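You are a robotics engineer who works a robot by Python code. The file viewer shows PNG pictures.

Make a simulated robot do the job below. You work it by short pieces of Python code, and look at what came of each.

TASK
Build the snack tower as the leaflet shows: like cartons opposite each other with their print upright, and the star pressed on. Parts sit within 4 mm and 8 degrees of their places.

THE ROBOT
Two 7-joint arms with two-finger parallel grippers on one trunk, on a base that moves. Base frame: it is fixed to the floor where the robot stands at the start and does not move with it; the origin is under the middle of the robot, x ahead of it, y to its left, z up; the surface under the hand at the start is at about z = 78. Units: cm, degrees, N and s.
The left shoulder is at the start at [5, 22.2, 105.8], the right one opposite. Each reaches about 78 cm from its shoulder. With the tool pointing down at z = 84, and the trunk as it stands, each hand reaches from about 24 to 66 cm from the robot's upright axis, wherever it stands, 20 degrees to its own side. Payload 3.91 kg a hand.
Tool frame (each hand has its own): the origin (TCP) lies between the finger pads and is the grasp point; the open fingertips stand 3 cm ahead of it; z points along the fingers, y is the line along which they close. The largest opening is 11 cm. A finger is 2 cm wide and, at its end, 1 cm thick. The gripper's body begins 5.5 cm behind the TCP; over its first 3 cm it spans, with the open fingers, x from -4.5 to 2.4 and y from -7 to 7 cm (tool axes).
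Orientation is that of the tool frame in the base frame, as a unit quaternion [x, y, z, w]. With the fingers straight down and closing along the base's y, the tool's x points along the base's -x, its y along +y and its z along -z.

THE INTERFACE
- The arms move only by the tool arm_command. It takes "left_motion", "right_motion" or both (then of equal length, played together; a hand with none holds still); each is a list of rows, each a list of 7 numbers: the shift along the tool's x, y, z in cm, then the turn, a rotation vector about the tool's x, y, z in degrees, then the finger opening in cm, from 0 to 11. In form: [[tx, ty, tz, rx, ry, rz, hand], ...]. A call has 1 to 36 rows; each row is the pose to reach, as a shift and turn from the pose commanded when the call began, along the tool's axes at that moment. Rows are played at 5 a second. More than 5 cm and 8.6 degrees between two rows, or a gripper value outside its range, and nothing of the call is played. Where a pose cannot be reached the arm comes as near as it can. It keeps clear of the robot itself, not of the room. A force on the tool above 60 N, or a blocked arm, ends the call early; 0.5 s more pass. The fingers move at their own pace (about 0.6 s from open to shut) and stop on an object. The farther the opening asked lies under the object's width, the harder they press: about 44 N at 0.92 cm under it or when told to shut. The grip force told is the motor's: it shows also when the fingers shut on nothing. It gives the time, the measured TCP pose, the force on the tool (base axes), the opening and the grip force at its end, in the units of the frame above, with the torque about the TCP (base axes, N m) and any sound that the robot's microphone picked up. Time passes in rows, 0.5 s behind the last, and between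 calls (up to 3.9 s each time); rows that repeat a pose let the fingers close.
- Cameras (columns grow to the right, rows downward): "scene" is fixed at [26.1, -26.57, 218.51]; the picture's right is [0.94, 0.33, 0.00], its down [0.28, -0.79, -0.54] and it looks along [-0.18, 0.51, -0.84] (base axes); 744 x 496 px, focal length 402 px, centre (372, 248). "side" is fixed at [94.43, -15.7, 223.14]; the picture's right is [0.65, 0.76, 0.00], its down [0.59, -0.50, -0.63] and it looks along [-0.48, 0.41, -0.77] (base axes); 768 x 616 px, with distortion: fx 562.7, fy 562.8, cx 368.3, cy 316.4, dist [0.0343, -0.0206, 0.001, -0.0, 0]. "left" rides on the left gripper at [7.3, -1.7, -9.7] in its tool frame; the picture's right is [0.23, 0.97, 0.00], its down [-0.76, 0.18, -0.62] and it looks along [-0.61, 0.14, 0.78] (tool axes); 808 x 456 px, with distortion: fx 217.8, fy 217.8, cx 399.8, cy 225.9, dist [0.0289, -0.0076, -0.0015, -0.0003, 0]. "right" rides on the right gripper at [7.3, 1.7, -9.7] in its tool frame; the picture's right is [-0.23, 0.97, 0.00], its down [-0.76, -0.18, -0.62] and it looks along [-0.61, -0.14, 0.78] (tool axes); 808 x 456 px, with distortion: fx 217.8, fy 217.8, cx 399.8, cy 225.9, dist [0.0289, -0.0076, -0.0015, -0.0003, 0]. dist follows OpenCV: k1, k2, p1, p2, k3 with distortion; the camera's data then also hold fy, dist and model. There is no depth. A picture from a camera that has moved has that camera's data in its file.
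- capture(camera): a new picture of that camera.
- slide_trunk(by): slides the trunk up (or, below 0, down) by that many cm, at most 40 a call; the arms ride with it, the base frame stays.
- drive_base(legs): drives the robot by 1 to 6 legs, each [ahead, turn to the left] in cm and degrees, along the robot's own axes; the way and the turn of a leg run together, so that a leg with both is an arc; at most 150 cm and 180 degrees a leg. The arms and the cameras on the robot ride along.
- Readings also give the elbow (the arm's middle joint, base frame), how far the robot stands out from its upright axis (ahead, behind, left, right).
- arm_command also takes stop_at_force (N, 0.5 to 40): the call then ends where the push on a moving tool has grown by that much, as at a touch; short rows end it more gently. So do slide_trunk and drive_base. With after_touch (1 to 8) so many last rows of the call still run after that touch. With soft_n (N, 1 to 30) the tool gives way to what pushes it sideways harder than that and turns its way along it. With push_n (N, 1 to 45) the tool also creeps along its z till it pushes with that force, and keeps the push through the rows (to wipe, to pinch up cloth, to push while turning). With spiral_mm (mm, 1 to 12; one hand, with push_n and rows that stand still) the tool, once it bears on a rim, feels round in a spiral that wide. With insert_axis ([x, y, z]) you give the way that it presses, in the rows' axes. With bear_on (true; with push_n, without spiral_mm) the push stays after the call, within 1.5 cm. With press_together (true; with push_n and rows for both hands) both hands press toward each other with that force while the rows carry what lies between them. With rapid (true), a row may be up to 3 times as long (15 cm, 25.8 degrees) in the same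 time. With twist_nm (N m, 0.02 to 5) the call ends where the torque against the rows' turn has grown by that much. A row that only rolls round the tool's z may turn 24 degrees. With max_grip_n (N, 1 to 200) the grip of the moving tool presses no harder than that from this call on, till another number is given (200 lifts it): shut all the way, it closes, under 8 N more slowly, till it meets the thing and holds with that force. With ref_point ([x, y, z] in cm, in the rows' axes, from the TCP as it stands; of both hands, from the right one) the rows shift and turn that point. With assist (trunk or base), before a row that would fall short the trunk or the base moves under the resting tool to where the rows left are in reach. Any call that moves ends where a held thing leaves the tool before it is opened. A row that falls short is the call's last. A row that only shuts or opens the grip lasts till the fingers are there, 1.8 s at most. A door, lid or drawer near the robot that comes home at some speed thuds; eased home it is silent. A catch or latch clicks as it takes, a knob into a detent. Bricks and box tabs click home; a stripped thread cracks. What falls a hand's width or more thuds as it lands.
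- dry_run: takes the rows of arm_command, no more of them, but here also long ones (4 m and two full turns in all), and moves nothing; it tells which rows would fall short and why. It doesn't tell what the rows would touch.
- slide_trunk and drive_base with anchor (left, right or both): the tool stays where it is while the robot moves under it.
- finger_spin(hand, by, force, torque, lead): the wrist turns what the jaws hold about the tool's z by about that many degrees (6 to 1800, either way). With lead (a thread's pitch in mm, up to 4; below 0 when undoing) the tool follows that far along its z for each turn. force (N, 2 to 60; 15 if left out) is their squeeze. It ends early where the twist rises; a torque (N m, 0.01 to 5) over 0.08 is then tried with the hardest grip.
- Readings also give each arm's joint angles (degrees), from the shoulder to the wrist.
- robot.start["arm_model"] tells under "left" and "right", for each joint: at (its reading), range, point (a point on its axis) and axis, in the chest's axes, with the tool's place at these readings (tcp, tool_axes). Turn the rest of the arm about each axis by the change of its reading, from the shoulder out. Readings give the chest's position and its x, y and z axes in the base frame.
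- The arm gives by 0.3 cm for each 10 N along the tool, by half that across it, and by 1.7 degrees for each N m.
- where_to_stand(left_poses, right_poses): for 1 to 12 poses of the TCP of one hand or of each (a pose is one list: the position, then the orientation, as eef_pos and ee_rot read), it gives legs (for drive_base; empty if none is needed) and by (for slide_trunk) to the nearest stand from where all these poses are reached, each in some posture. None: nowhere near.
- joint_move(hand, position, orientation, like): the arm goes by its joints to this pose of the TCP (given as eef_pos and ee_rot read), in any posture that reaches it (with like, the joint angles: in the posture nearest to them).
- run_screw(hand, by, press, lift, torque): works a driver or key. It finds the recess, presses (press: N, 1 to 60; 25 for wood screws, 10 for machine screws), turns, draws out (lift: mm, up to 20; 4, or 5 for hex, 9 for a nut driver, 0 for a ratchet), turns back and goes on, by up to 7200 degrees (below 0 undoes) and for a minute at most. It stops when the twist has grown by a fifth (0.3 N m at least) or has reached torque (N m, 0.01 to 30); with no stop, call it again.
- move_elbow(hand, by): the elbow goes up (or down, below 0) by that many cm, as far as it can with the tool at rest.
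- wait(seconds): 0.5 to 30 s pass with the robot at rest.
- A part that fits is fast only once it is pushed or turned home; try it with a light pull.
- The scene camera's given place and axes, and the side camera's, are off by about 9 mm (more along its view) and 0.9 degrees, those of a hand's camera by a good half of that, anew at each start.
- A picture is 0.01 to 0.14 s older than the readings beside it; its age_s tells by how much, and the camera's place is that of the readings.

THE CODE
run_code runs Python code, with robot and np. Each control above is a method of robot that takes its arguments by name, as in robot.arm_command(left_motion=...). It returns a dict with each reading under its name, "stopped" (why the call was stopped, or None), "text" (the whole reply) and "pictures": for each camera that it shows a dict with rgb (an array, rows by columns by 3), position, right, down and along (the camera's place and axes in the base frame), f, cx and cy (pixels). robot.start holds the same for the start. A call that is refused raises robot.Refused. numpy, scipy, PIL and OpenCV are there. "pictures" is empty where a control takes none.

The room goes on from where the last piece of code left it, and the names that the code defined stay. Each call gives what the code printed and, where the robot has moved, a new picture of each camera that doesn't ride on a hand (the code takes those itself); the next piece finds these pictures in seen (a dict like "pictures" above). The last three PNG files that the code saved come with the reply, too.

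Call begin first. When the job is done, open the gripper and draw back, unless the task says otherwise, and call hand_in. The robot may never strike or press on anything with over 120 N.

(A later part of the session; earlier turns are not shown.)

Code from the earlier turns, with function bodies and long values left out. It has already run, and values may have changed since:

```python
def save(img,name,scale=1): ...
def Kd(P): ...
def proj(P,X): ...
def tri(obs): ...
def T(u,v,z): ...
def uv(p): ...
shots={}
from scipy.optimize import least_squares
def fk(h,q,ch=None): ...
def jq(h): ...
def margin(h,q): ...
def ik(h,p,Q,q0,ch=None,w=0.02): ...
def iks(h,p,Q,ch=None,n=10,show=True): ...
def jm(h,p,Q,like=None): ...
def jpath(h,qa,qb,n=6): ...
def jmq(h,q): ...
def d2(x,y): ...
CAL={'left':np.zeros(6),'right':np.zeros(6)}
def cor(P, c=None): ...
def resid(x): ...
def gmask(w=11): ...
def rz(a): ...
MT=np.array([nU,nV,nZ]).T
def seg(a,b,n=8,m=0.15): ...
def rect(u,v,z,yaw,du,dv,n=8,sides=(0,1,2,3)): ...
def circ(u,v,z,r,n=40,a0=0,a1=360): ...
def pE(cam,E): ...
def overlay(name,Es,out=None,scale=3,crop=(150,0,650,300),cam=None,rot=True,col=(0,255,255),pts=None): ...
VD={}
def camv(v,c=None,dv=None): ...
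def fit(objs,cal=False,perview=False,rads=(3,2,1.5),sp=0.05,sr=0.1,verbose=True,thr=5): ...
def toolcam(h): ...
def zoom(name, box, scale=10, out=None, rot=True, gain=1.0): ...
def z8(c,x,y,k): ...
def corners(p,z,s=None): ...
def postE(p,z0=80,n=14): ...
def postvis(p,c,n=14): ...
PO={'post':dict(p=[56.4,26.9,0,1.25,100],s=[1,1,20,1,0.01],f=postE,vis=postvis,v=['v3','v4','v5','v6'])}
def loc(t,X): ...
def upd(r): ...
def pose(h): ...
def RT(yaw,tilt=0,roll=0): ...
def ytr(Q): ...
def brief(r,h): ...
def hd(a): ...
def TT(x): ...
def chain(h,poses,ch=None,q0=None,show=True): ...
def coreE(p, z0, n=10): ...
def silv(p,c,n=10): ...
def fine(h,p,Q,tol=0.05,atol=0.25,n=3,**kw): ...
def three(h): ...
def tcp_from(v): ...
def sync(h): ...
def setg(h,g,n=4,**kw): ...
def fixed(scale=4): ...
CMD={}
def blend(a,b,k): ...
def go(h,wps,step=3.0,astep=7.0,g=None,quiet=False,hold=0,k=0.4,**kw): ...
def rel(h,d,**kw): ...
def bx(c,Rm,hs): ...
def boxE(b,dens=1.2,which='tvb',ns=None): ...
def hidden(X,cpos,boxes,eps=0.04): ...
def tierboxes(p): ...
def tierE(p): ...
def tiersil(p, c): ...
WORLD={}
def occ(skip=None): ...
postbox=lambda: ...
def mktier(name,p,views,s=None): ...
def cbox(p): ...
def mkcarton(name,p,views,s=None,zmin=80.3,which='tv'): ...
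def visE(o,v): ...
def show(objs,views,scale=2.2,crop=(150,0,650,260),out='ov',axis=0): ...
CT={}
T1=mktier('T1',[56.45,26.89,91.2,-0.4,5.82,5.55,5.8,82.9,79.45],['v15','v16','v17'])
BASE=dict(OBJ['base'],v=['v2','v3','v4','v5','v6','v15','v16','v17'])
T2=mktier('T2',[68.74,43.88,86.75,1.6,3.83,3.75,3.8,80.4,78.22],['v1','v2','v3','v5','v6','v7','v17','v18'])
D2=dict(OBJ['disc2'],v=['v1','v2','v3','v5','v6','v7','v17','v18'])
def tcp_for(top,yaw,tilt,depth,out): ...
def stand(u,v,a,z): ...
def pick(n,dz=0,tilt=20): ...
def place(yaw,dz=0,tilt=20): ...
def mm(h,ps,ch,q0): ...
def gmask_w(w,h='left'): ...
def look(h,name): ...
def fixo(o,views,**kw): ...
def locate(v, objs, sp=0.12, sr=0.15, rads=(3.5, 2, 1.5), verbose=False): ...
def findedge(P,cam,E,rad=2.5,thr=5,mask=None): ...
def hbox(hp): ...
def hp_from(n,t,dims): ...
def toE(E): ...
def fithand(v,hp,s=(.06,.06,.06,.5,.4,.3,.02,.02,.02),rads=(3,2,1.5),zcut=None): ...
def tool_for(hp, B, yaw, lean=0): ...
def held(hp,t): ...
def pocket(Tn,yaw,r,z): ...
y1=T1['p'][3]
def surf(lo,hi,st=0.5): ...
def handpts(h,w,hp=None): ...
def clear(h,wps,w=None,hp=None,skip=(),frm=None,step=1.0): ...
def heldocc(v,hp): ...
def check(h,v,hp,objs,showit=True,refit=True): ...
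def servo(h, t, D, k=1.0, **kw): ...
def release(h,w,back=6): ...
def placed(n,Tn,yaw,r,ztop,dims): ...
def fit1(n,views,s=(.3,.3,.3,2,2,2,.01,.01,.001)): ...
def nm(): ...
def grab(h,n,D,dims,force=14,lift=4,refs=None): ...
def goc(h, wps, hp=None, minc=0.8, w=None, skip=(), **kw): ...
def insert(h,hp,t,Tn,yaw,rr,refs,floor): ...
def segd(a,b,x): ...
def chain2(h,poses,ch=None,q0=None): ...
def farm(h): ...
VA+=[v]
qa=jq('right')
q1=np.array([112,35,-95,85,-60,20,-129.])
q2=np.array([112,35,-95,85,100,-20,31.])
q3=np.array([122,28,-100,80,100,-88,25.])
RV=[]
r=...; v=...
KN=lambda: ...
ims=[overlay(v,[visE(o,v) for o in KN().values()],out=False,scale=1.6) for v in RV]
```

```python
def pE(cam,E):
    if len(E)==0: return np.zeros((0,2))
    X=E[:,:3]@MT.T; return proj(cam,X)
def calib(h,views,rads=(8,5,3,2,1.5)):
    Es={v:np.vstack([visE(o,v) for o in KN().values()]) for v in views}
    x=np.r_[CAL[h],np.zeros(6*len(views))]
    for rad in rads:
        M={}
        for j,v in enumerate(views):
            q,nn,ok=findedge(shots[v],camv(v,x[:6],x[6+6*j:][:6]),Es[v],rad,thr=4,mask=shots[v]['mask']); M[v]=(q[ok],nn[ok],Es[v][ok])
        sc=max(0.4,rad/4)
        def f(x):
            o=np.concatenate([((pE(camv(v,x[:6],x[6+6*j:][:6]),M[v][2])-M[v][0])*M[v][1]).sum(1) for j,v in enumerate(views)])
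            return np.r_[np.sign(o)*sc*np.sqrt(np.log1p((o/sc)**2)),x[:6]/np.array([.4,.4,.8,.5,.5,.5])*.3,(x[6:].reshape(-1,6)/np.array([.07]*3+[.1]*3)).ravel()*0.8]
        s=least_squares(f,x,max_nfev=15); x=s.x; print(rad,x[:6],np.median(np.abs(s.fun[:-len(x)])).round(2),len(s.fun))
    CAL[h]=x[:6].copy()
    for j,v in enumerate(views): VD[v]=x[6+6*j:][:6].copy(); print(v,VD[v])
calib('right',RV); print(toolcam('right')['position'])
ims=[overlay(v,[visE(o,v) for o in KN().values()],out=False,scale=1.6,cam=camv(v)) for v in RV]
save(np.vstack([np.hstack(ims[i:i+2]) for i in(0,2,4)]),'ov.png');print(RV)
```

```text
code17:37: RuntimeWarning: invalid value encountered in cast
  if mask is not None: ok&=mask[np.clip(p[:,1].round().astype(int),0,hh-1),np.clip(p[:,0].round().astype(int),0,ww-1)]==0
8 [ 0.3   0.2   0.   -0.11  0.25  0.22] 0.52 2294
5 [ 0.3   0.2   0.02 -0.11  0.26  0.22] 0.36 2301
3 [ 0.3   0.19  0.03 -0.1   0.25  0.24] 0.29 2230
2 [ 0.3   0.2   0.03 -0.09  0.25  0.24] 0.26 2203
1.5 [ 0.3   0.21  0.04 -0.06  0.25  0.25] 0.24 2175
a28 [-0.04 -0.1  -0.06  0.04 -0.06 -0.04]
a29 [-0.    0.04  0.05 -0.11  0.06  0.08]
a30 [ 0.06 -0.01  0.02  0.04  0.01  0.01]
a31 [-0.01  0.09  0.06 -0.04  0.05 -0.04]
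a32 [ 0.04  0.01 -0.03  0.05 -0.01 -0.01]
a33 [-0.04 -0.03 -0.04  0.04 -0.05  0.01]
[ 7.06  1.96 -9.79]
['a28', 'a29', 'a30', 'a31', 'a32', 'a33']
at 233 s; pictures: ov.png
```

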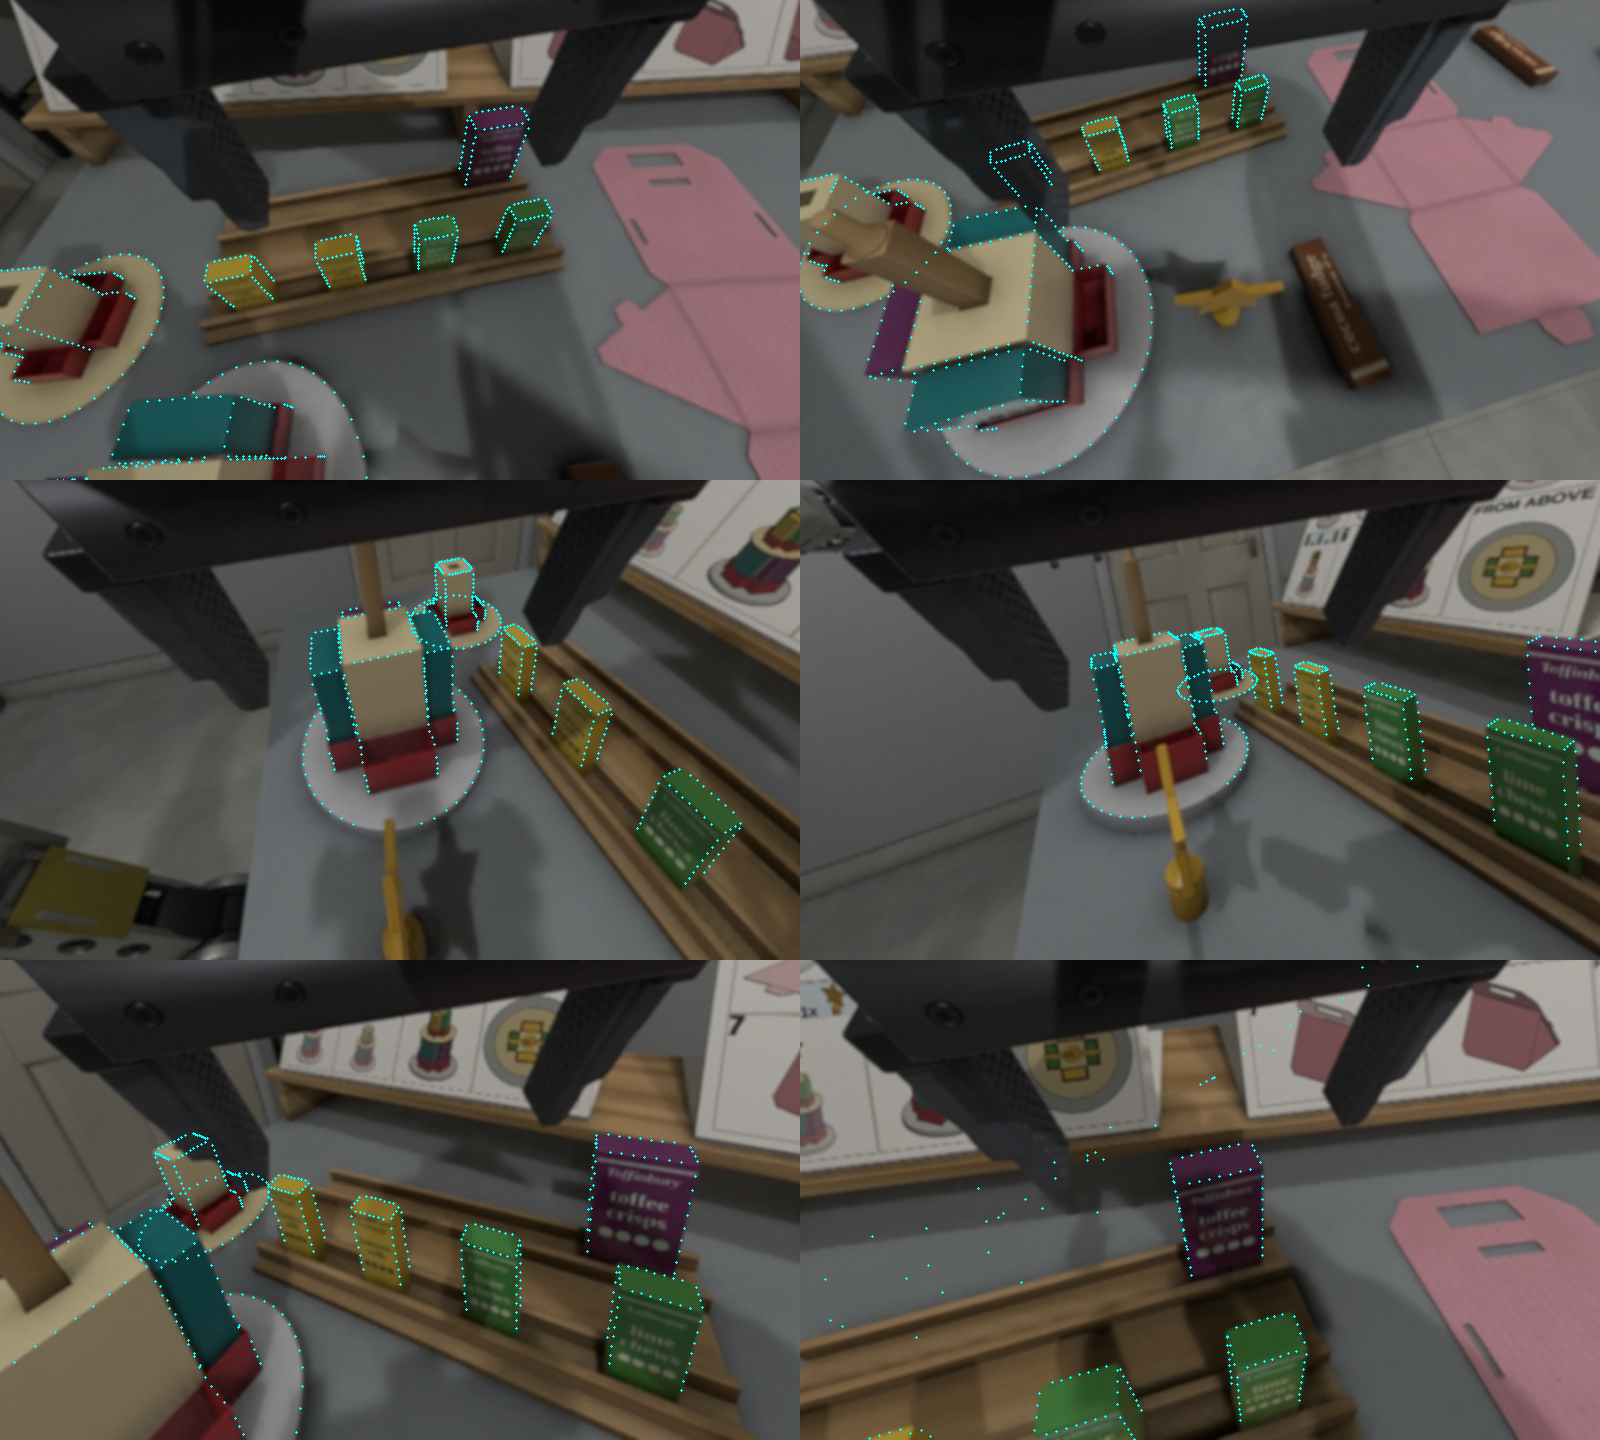

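```python
import warnings; warnings.filterwarnings('ignore')
for n in['pu2','g1','g2']:
    CT[n]['v']=['v1','v18','a18','a28','a31','a32','a33']+(['a19'] if n=='pu2' else ['a30']); CT[n]['s']=[.3,.3,.3,1,.1,.1,.05,.05,.001]; CT[n]['p'][3:6]=[7.5,0,0]
    fit({n:CT[n]},rads=(2,1.5))
p,Q=pick('pu2')
r=goc('right',[(p+[0,0,4.5],Q)],g=6.6)
hp=grab('right','pu2',(p,Q),[2.19,5.16,10.8])
```

```text
pu2 [80.66  5.69 89.51  7.81 -0.12 -0.09  2.17  5.11 10.7 ] +- [0.01 0.01 0.01 0.16 0.09 0.06 0.01 0.01 0.  ] {'v1': (42, 0.26), 'v18': (26, 0.18), 'a18': (39, 0.11), 'a28': (24, 0.12), 'a31': (37, 0.17), 'a32': (44, 0.52), 'a33': (45, 0.27), 'a19': (47, 0.2)}
g1 [71.69 12.53 86.71  8.11 -0.24 -0.02  1.54  3.15  8.  ] +- [0.01 0.   0.01 0.23 0.11 0.08 0.01 0.01 0.  ] {'v1': (45, 0.4), 'v18': (39, 0.18), 'a18': (46, 0.23), 'a28': (37, 0.19), 'a31': (34, 0.27), 'a32': (34, 0.37), 'a33': (29, 0.19), 'a30': (46, 0.34)}
g2 [72.76  4.63 86.74  8.04  0.04  0.06  1.46  3.14  8.  ] +- [0.01 0.   0.01 0.18 0.1  0.08 0.01 0.01 0.  ] {'v1': (43, 0.12), 'v18': (41, 0.17), 'a18': (41, 0.14), 'a28': (45, 0.3), 'a31': (40, 0.18), 'a32': (44, 0.3), 'a33': (36, 0.18), 'a30': (4, 0.57)}
near (<2cm): {}
right t 233.8 uvz [79.59  5.6  93.77] yaw/tilt/roll [ 7.61 20.    0.21] F [0.5 0.6 0. ] T [-0.01  0.01 -0.03] w 6.6 gf 0.1 stop None q [ 94.  16. -96.  52.  86. -71.  31.]
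locate a34 n 42 med 0.2 img tcp [79.59  5.56 93.72] [ 7.66 20.    0.18] img-read [-0.   -0.04 -0.05]
  aim error [-0.    0.01  4.39]
right t 236.2 uvz [79.64  5.59 89.48] yaw/tilt/roll [ 7.42 20.01 -0.15] F [-0.  -0.1 -0.8] T [ 0.01 -0.   -0.01] w 6.6 gf 0.1 stop None q [ 90.  15. -97.  52.  83. -67.  32.]
locate a35 n 63 med 0.2 img tcp [79.64  5.53 89.44] [ 7.44 20.05 -0.14] img-read [-0.   -0.06 -0.04]
  at grasp, error [ 0.05 -0.02  0.12]
right t 238.6 uvz [79.62  5.59 89.43] yaw/tilt/roll [ 7.42 19.98 -0.13] F [-1.1 -0.  -0.4] T [ 0.06 -0.02  0.03] w 5.18 gf 12.5 stop None q [ 90.  15. -97.  52.  83. -67.  32.]
right t 240.8 uvz [79.63  5.64 93.48] yaw/tilt/roll [ 7.36 19.99 -0.11] F [ 0.   0.1 -1.3] T [-0.02  0.01  0.  ] w 5.18 gf 12.3 stop None q [ 93.  16. -95.  52.  85. -71.  31.]
  prior [-0.99  0.    0.29 20.05  0.    0.    2.19  5.16 10.8 ]
hand a36 [-1.05  0.06  0.36 19.83  0.12  0.06  2.18  5.14 10.8 ] n 48 med 0.11
at 241 s; pictures: scene, side, ov.png
```

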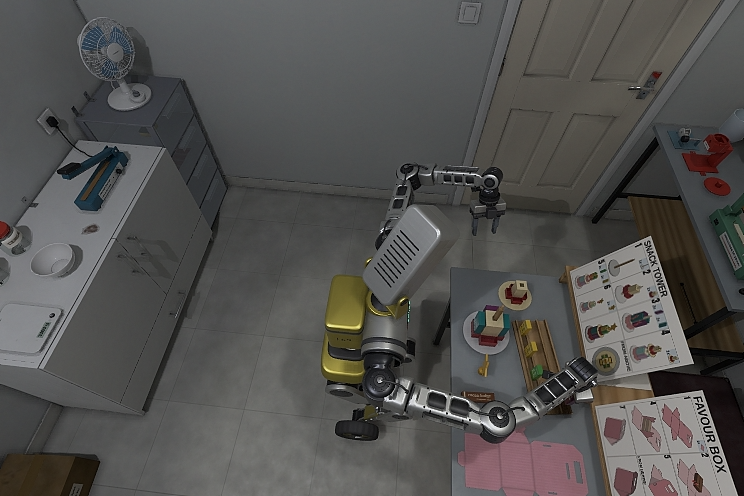

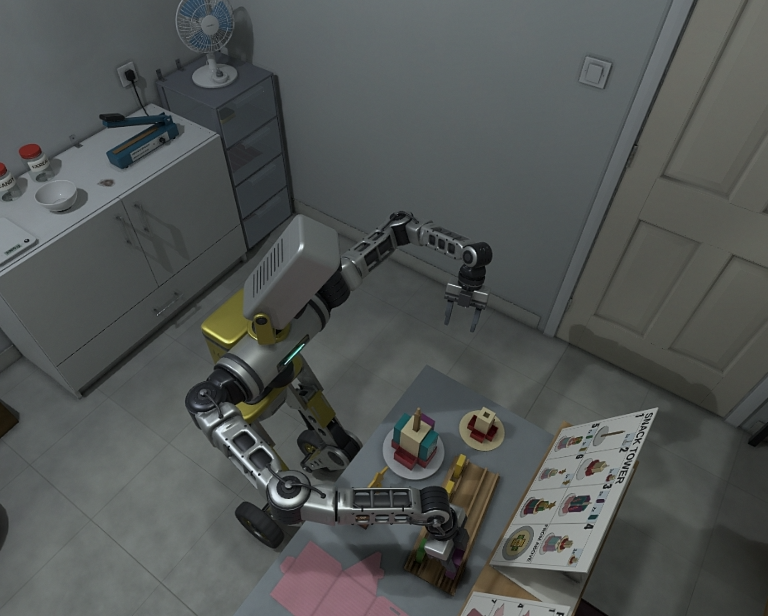

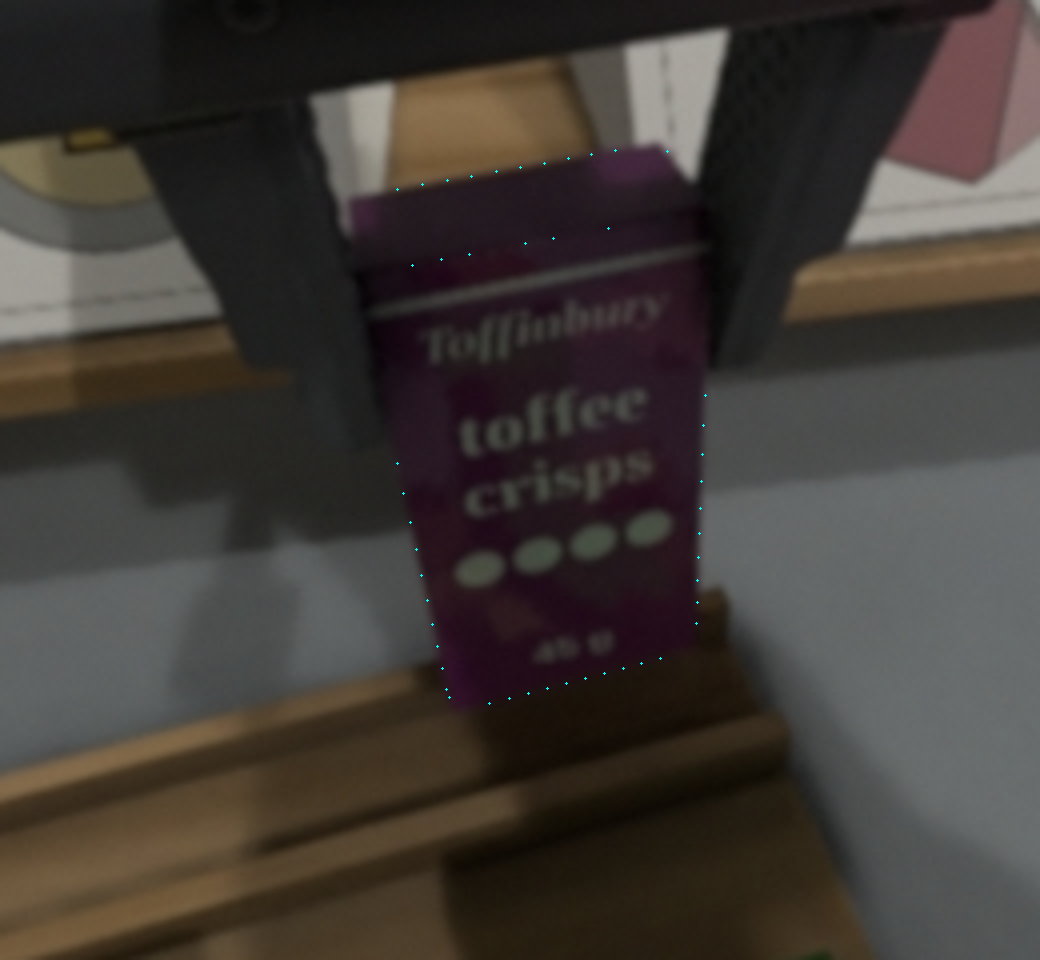

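```python
def d4(x,y): return (549-((x+.5)/4-.5),259-((y+.5)/4-.5))
def d16(x,y): x=x%800;y=y%480; return (649-((x+.5)/1.6-.5),299-((y+.5)/1.6-.5))
for n,ob in dict(top=[('a14',d4(166,106)),('a17',d2(497,173))],armL=[('a14',d4(291,217)),('a17',d2(569,238)),('a31',d16(1162,747)),('a30',d16(389,821))],sockbot=[('a14',d4(213,355)),('a31',d16(1189,903))]).items():
    X,e=tri([(camv(v),*xy) for v,xy in ob]);print(n,uv(X),np.round(e,2))
def starpts(p): # u,v,zc,yaw,R,r,thick,rs,zs
    a=np.radians(90+36*np.arange(10)); rr=np.where(np.arange(10)%2==0,p[4],p[5])
    return np.c_[np.zeros(10),rr*np.cos(a),rr*np.sin(a)]
def starE(p):
    S_=starpts(p); Rm=rz(p[3]); c=np.array(p[:3]); o=[]
    for s in(1,-1):
        Q_=(S_+[s*p[6]/2,0,0])@Rm.T+c
        o+=[seg(Q_[i],Q_[(i+1)%10],4,0.2) for i in range(10)]
    o+=[circ(p[0],p[1],78.0,p[7],24),circ(p[0],p[1],p[8],p[7],24)]
    return np.vstack(o)
def starvis(p,c):
    S_=starpts(p); q=(c-np.array(p[:3]))@rz(p[3]); o=[]
    for s in(1,-1):
        for i in range(10):
            a,b=S_[i],S_[(i+1)%10]; n=np.array([0,(b-a)[2],-(b-a)[1]]); side=(q-a)@n>0; face=q[0]*s>p[6]/2
            o.append(np.full(4,(side!=face) and i not in(4,5)))
    a=np.radians(np.linspace(0,360,24,endpoint=False)); d=c[:2]-p[:2]; cs=(np.cos(a)*d[0]+np.sin(a)*d[1])/np.linalg.norm(d)
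    o+=[cs>0.15,(cs<-0.05)&(cs>-0.6)]
    return np.concatenate(o)
ST=dict(p=np.array([54.8,11.8,85.2,-2,3.6,1.6,0.5,1.2,80.3]),f=starE,vis=starvis,v=['a14','a17','a8','a29','a31','v17'])
ims=[]
for v in ST['v']:
    c=pE(camv(v),np.array([[54.8,11.8,83.5]]))[0].astype(int); y0=max(0,c[1]-60)
    ims.append(overlay(v,[visE(ST,v)],out=False,scale=4.5,crop=(c[0]-55,y0,c[0]+55,y0+120),cam=camv(v)))
save(np.vstack([np.hstack(ims[:3]),np.hstack(ims[3:])]),'ov.png')
```

```text
top [54.36 12.57 88.39] [0.03 0.03]
armL [54.86 16.4  85.7 ] [0.08 0.12 0.28 0.28]
sockbot [54.24 12.34 78.04] [0.01 0.01]
at 241 s; pictures: ov.png
```

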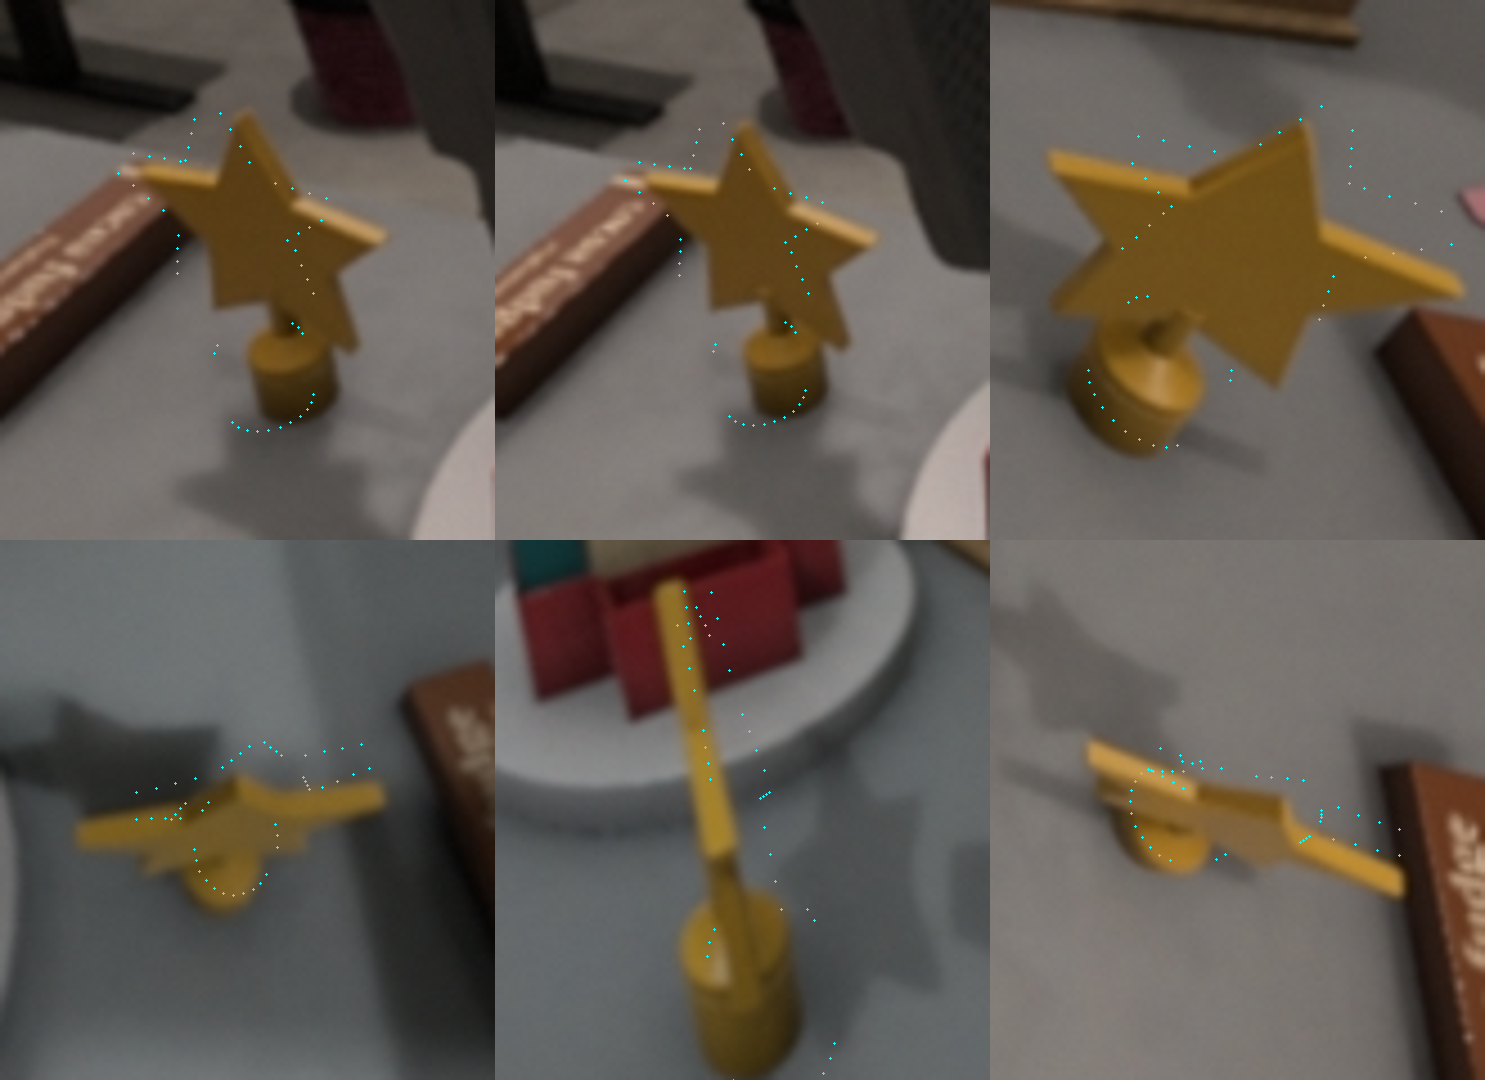

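```python
ST['p']=np.array([54.3,12.5,84.4,-8,4.1,1.8,0.5,1.1,80.3]); ST['s']=[1,1,1,10,1,1,.3,.5,.5]
fit({'star':ST},rads=(5,3,2,1.5))
ims=[]
for v in ST['v']:
    c=pE(camv(v),np.array([[54.3,12.5,83.5]]))[0].astype(int); y0=max(0,c[1]-60)
    ims.append(overlay(v,[visE(ST,v)],out=False,scale=4.5,crop=(c[0]-55,y0,c[0]+55,y0+120),cam=camv(v)))
save(np.vstack([np.hstack(ims[:3]),np.hstack(ims[3:])]),'st.png')
sp=ST['p']
WORLD['star']=lambda:[bx([sp[0],sp[1],84.6],rz(sp[3]),[.3,4.1,4.0]),bx([sp[0],sp[1],79.3],rz(0),[1.1,1.1,1.3])]
wp=[tool_for(hp,[80.5,5.7,91],7.5),tool_for(hp,[66,15,91],50),tool_for(hp,[57.5,20,91],90),tool_for(hp,pocket(T1,90,5,84.5),y1+90)]
r=goc('right',wp,hp=hp,step=2)
t,hp2,B,e=check('right',nm(),hp,[T1,BASE,CT['te1'],CT['te2']]); print(pocket(T1,90,5,84.5))
```

```text
star [54.36 12.47 84.13 -6.45  4.    2.03  0.56  1.18 80.02] +- [0.   0.01 0.01 0.14 0.04 0.02 0.01 0.01 0.05] {'a14': (37, 0.1), 'a17': (38, 0.16), 'a8': (42, 0.17), 'a29': (29, 0.14), 'a31': (53, 0.41), 'v17': (42, 0.3)}
near (<2cm): {('held', 'T1'): (1.0, '44/44'), ('held', 'te2'): (1.4, '44/44'), ('held', 'te1'): (1.41, '44/44'), ('fing', 'T1'): (1.94, '44/44')}
right t 247.5 uvz [56.45 20.73 95.15] yaw/tilt/roll [89.   19.7  -0.02] F [ 0.9 -0.1 -0.1] T [-0.02  0.03  0.01] w 5.18 gf 12.6 stop None q [ 92.  21. -88.  98.  96. -73. -12.]
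locate a37 n 68 med 0.23 img tcp [56.39 20.82 95.16] [88.95 19.75 -0.11] img-read [-0.06  0.1   0.02]
hand a37 [-1.04  0.05  0.35 20.39  0.15  0.05  2.18  5.15 10.8 ] n 52 med 0.16
  held bottom [56.35 21.8  84.38] yaw/lean/roll [88.96 -0.64  0.05]
[56.37 21.94 84.5 ]
at 248 s; pictures: scene, side, st.png, ov.png
```

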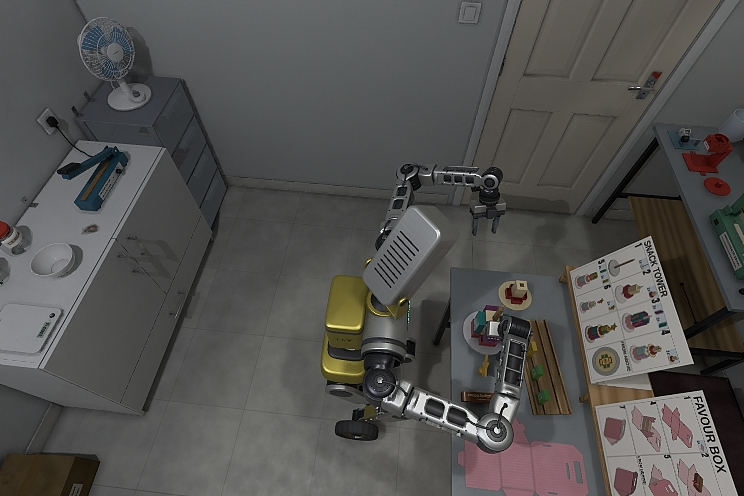

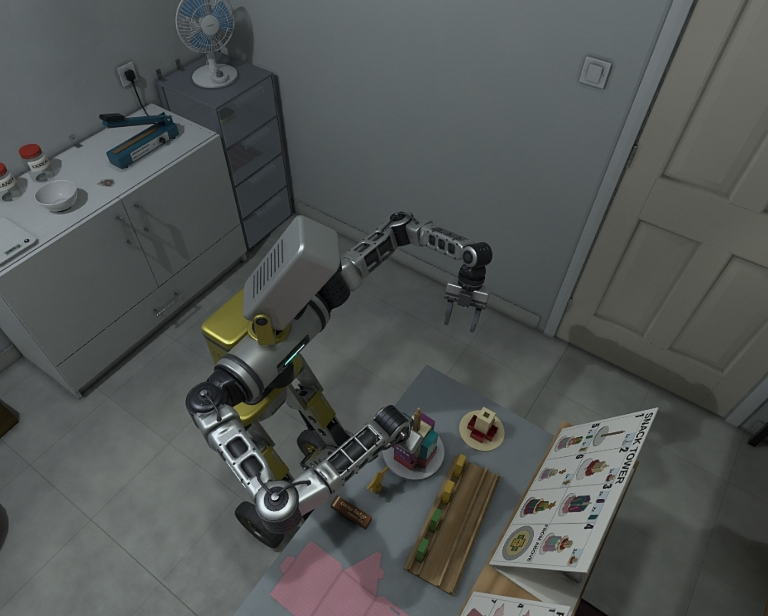

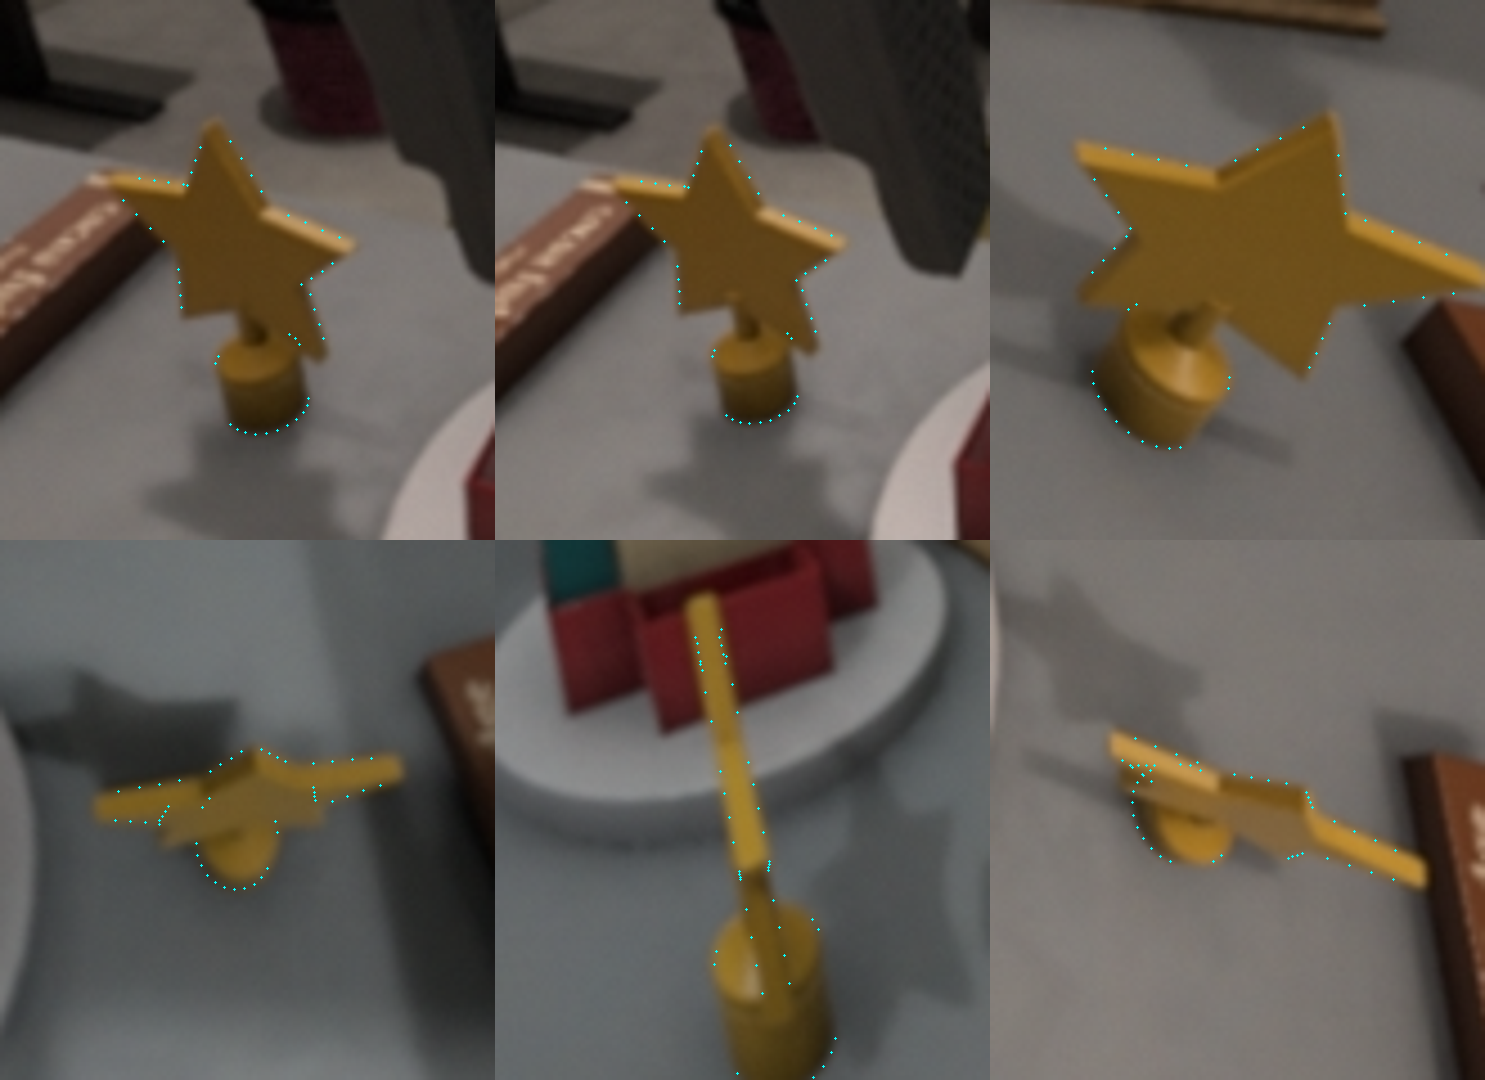

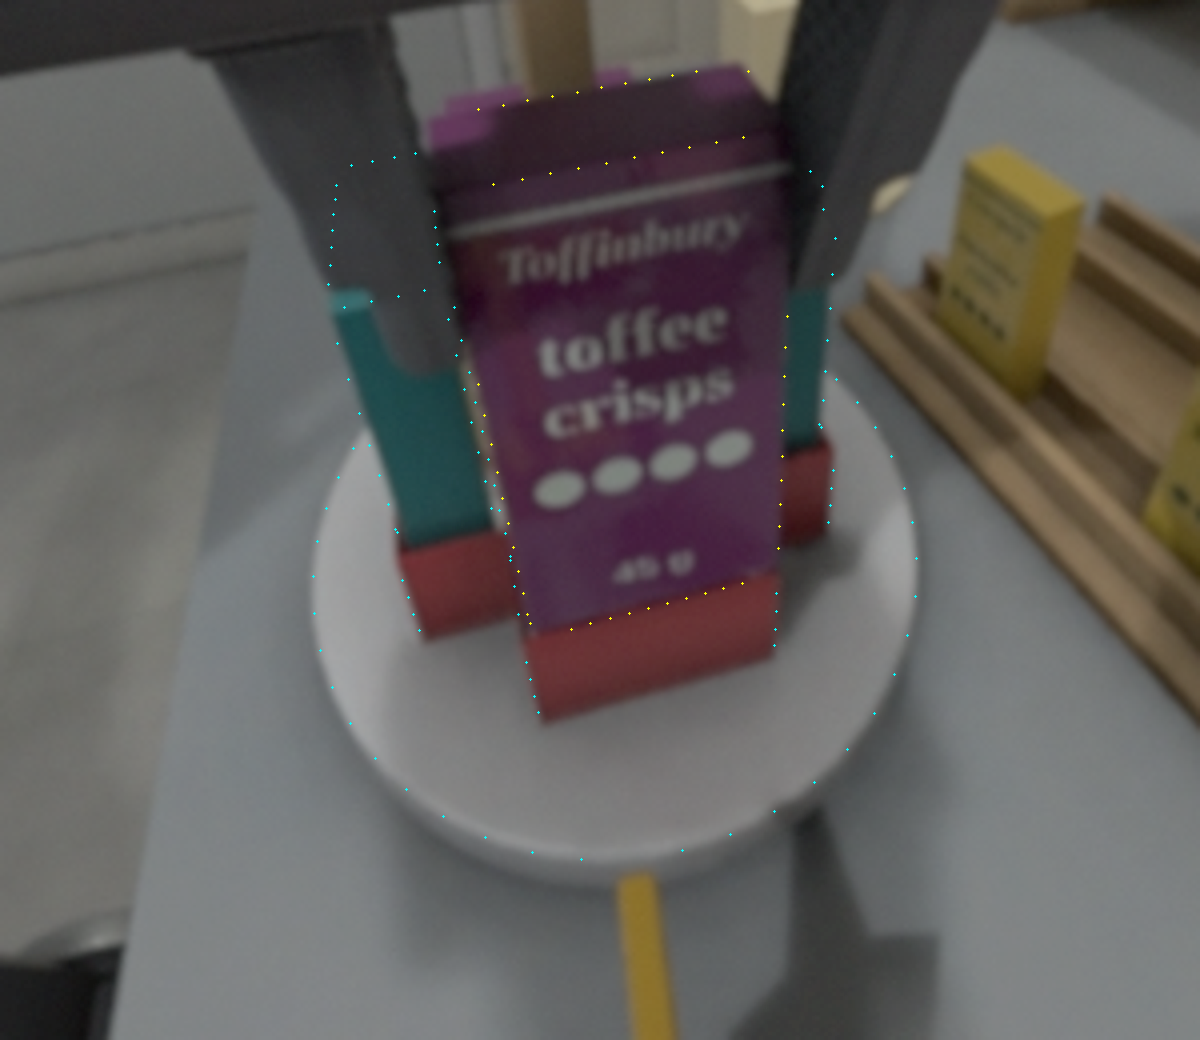

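```python
hp[3]=20.1
B=insert('right',hp,t,T1,90,4.12,[T1,BASE],79.75)
```

```text
right t 249.3 uvz [56.43 21.49 94.42] yaw/tilt/roll [89.39 20.65  0.06] F [0.1 0.1 0.3] T [-0.01  0.02  0.  ] w 5.18 gf 12.6 stop None q [ 91.  20. -88.  97.  95. -72. -12.]
locate a38 n 53 med 0.21 img tcp [56.4  21.62 94.43] [89.35 20.75  0.04] img-read [-0.03  0.13  0.01]
hand a38 [-1.05  0.05  0.36 19.97  0.08 -0.02  2.17  5.15 10.8 ] n 52 med 0.24
  held bottom [56.34 22.88 83.66] yaw/lean/roll [89.34  0.78  0.11]
  off (in,left,up) [0.06 0.05 0.08]
right t 252.3 uvz [56.47 21.57 93.22] yaw/tilt/roll [89.42 20.61  0.05] F [-0.1  0.  -0.3] T [-0.02 -0.03  0.04] w 5.18 gf 13.2 stop None q [ 91.  20. -91.  97.  95. -69. -12.]
right t 257.2 uvz [56.43 21.64 90.51] yaw/tilt/roll [89.35 20.61  0.08] F [ 0.3 -0.1  0.9] T [-0.    0.02  0.  ] w 5.18 gf 12.6 stop stopped in row 22 (right hand): the force on the tool changed by as much as was asked; the commanded pose now lies on the row's line, as far along as the tool got q [ 88.  20. -92.  97.  92. -67. -12.]
    ["stopped in row 22 (right hand): the force on the tool changed by as much as was asked; the commanded pose now lies on the row's line, as far along as the tool got"]
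locate a39 n 64 med 0.17 img tcp [56.38 21.69 90.53] [89.25 20.6   0.03] img-read [-0.05  0.05  0.03]
  held bottom [56.31 22.9  79.76] yaw/lean/roll [89.32  0.5   0.14]
at 257 s; pictures: scene, side, ov.png
```

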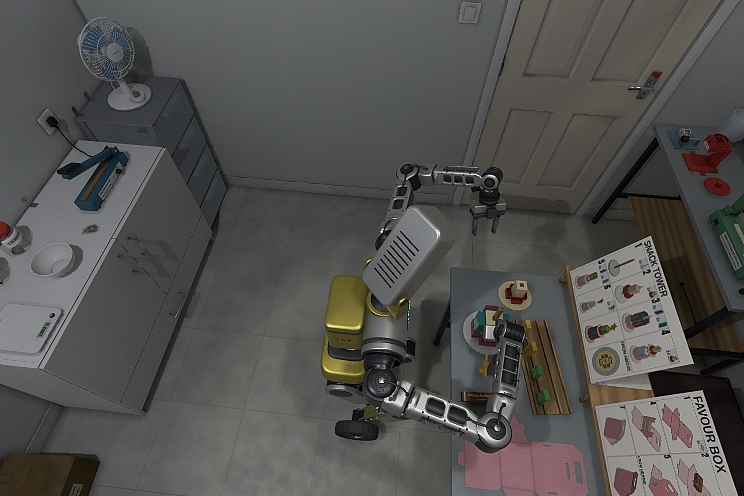

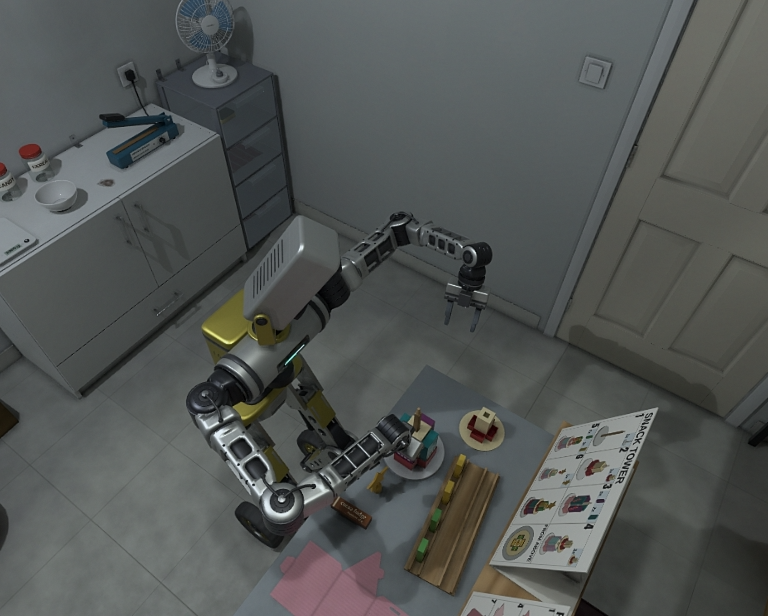

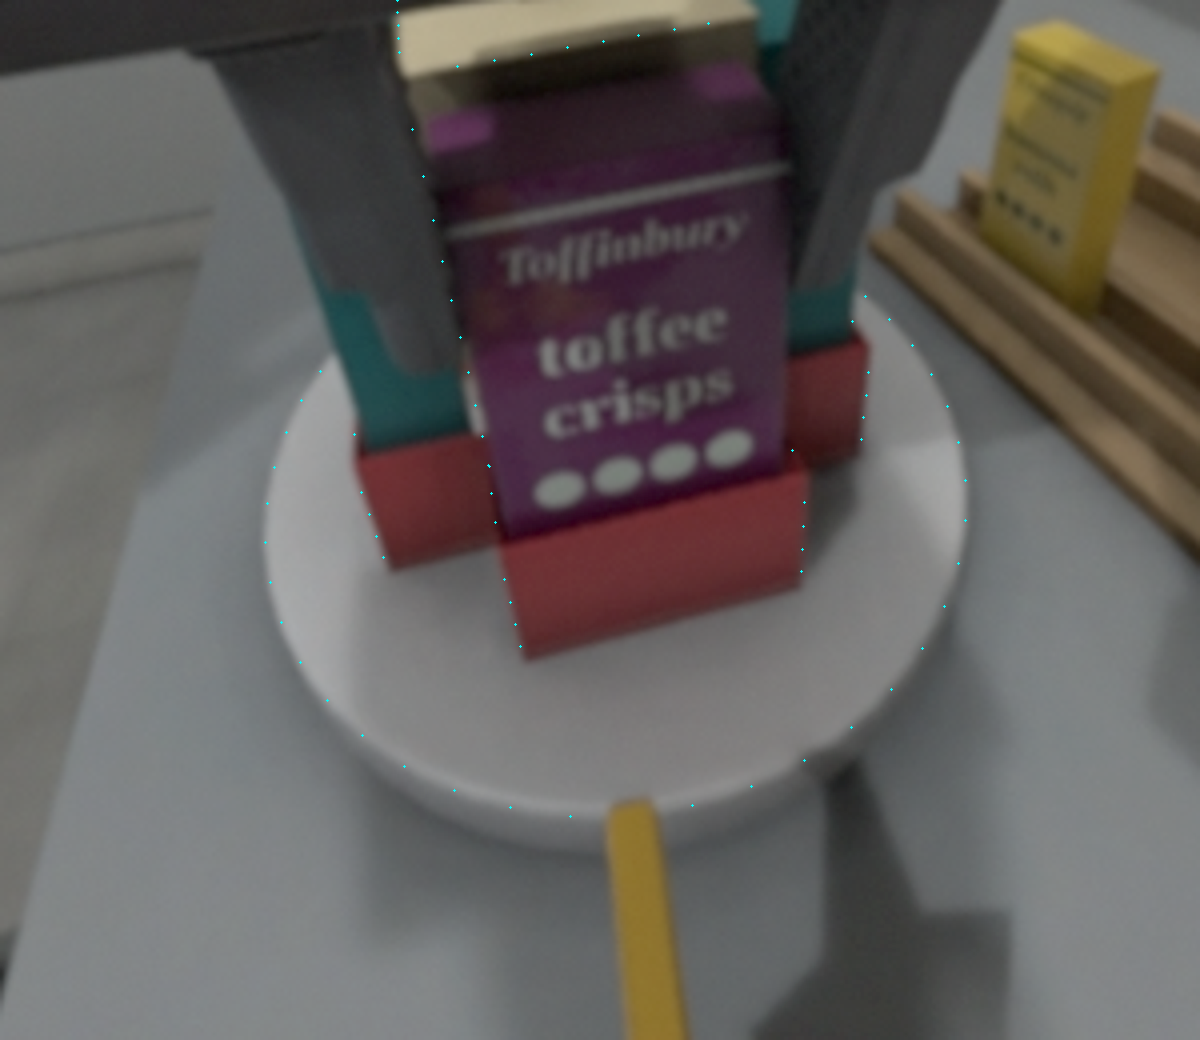

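```python
r=release('right',6.2)
placed('pu2',T1,90,4.13,90.6,[2.2,5.17,10.8])
v=nm();P=look('right',v); t=locate(v,[T1,BASE]); VA+=[v]
r=goc('right',[(T(56.4,12,101),RT(90,55))],g=9)
v=nm();P=look('right',v); t=locate(v,[T1,BASE,PO['post']]); VA+=[v]; VOBS=v
print(VA)
for n,vs in dict(te1=VA+['a8'],te2=VA+['a17'],pu1=VA[:2]+['a29'],pu2=VA[2:]).items():
    fit1(n,vs,s=(.3,.3,.15,2,2,2,.01,.01,.001)); p_=CT[n]['p']; print('   rel to tier',(p_[:3]-[*T1['p'][:2],0])@rz(p_[3]))
show({k:dict(o,v=VA) for k,o in KN().items() if k in('T1','te1','te2','pu1','pu2')},VA[2:],scale=3,crop=(270,0,530,280),axis=1)
```

```text
right t 258.1 uvz [56.44 21.64 90.51] yaw/tilt/roll [89.34 20.61  0.08] F [ 0.3 -0.5  0.7] T [-0.03 -0.   -0.02] w 6.16 gf 0.1 stop None q [ 88.  20. -92.  97.  92. -67. -12.]
right t 260.9 uvz [56.38 19.46 96.16] yaw/tilt/roll [89.41 20.68  0.05] F [ 0.7 -0.8 -0.1] T [-0.01 -0.01  0.01] w 6.16 gf 0.1 stop None q [ 93.  24. -87. 100.  98. -73. -13.]
locate a40 n 88 med 0.17 img tcp [56.33 19.56 96.13] [89.36 20.65  0.06] img-read [-0.04  0.1  -0.03]
near (<2cm): {}
right t 262.5 uvz [ 56.29  11.9  101.02] yaw/tilt/roll [89.9  54.92 -0.34] F [-1.2  0.1 -0.8] T [-0.   -0.01  0.01] w 8.94 gf 0.0 stop None q [ 77.  51. -71. 111. 116. -55. -39.]
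locate a41 n 86 med 0.17 img tcp [ 56.26  11.95 101.09] [89.99 54.84 -0.48] img-read [-0.03  0.05  0.07]
['a26', 'a27', 'a40', 'a41']
te1 [52.35 26.99 90.56 -0.84  0.87 -0.09  2.19  5.18 10.8 ] +- [0.01 0.01 0.01 0.17 0.14 0.2  0.01 0.01 0.  ] {'a26': (21, 0.2), 'a27': (8, 0.38), 'a40': (21, 0.29), 'a41': (36, 0.18), 'a8': (33, 0.17)}
   rel to tier [-4.1  -0.   90.56]
te2 [ 60.58  26.89  90.55 178.56  -0.06  -0.11   2.2    5.17  10.8 ] +- [0.01 0.01 0.01 0.23 0.19 0.18 0.01 0.01 0.  ] {'a26': (14, 0.1), 'a27': (36, 0.15), 'a40': (14, 0.19), 'a41': (22, 0.13), 'a17': (28, 0.15)}
   rel to tier [-4.14 -0.06 90.55]
pu1 [ 56.58  31.07  90.59 -90.56  -0.14   0.21   2.2    5.17  10.8 ] +- [0.01 0.01 0.01 0.49 0.53 0.27 0.01 0.01 0.  ] {'a26': (31, 0.1), 'a27': (20, 0.18), 'a29': (12, 0.15)}
   rel to tier [-4.13  0.1  90.59]
pu2 [56.35 22.83 90.6  89.47 -0.62  0.22  2.2   5.18 10.8 ] +- [0.01 0.04 0.02 0.63 0.47 0.2  0.01 0.01 0.  ] {'a40': (29, 0.11), 'a41': (32, 0.2)}
   rel to tier [-4.11  0.06 90.6 ]
at 262 s; pictures: scene, side, ov.png
```

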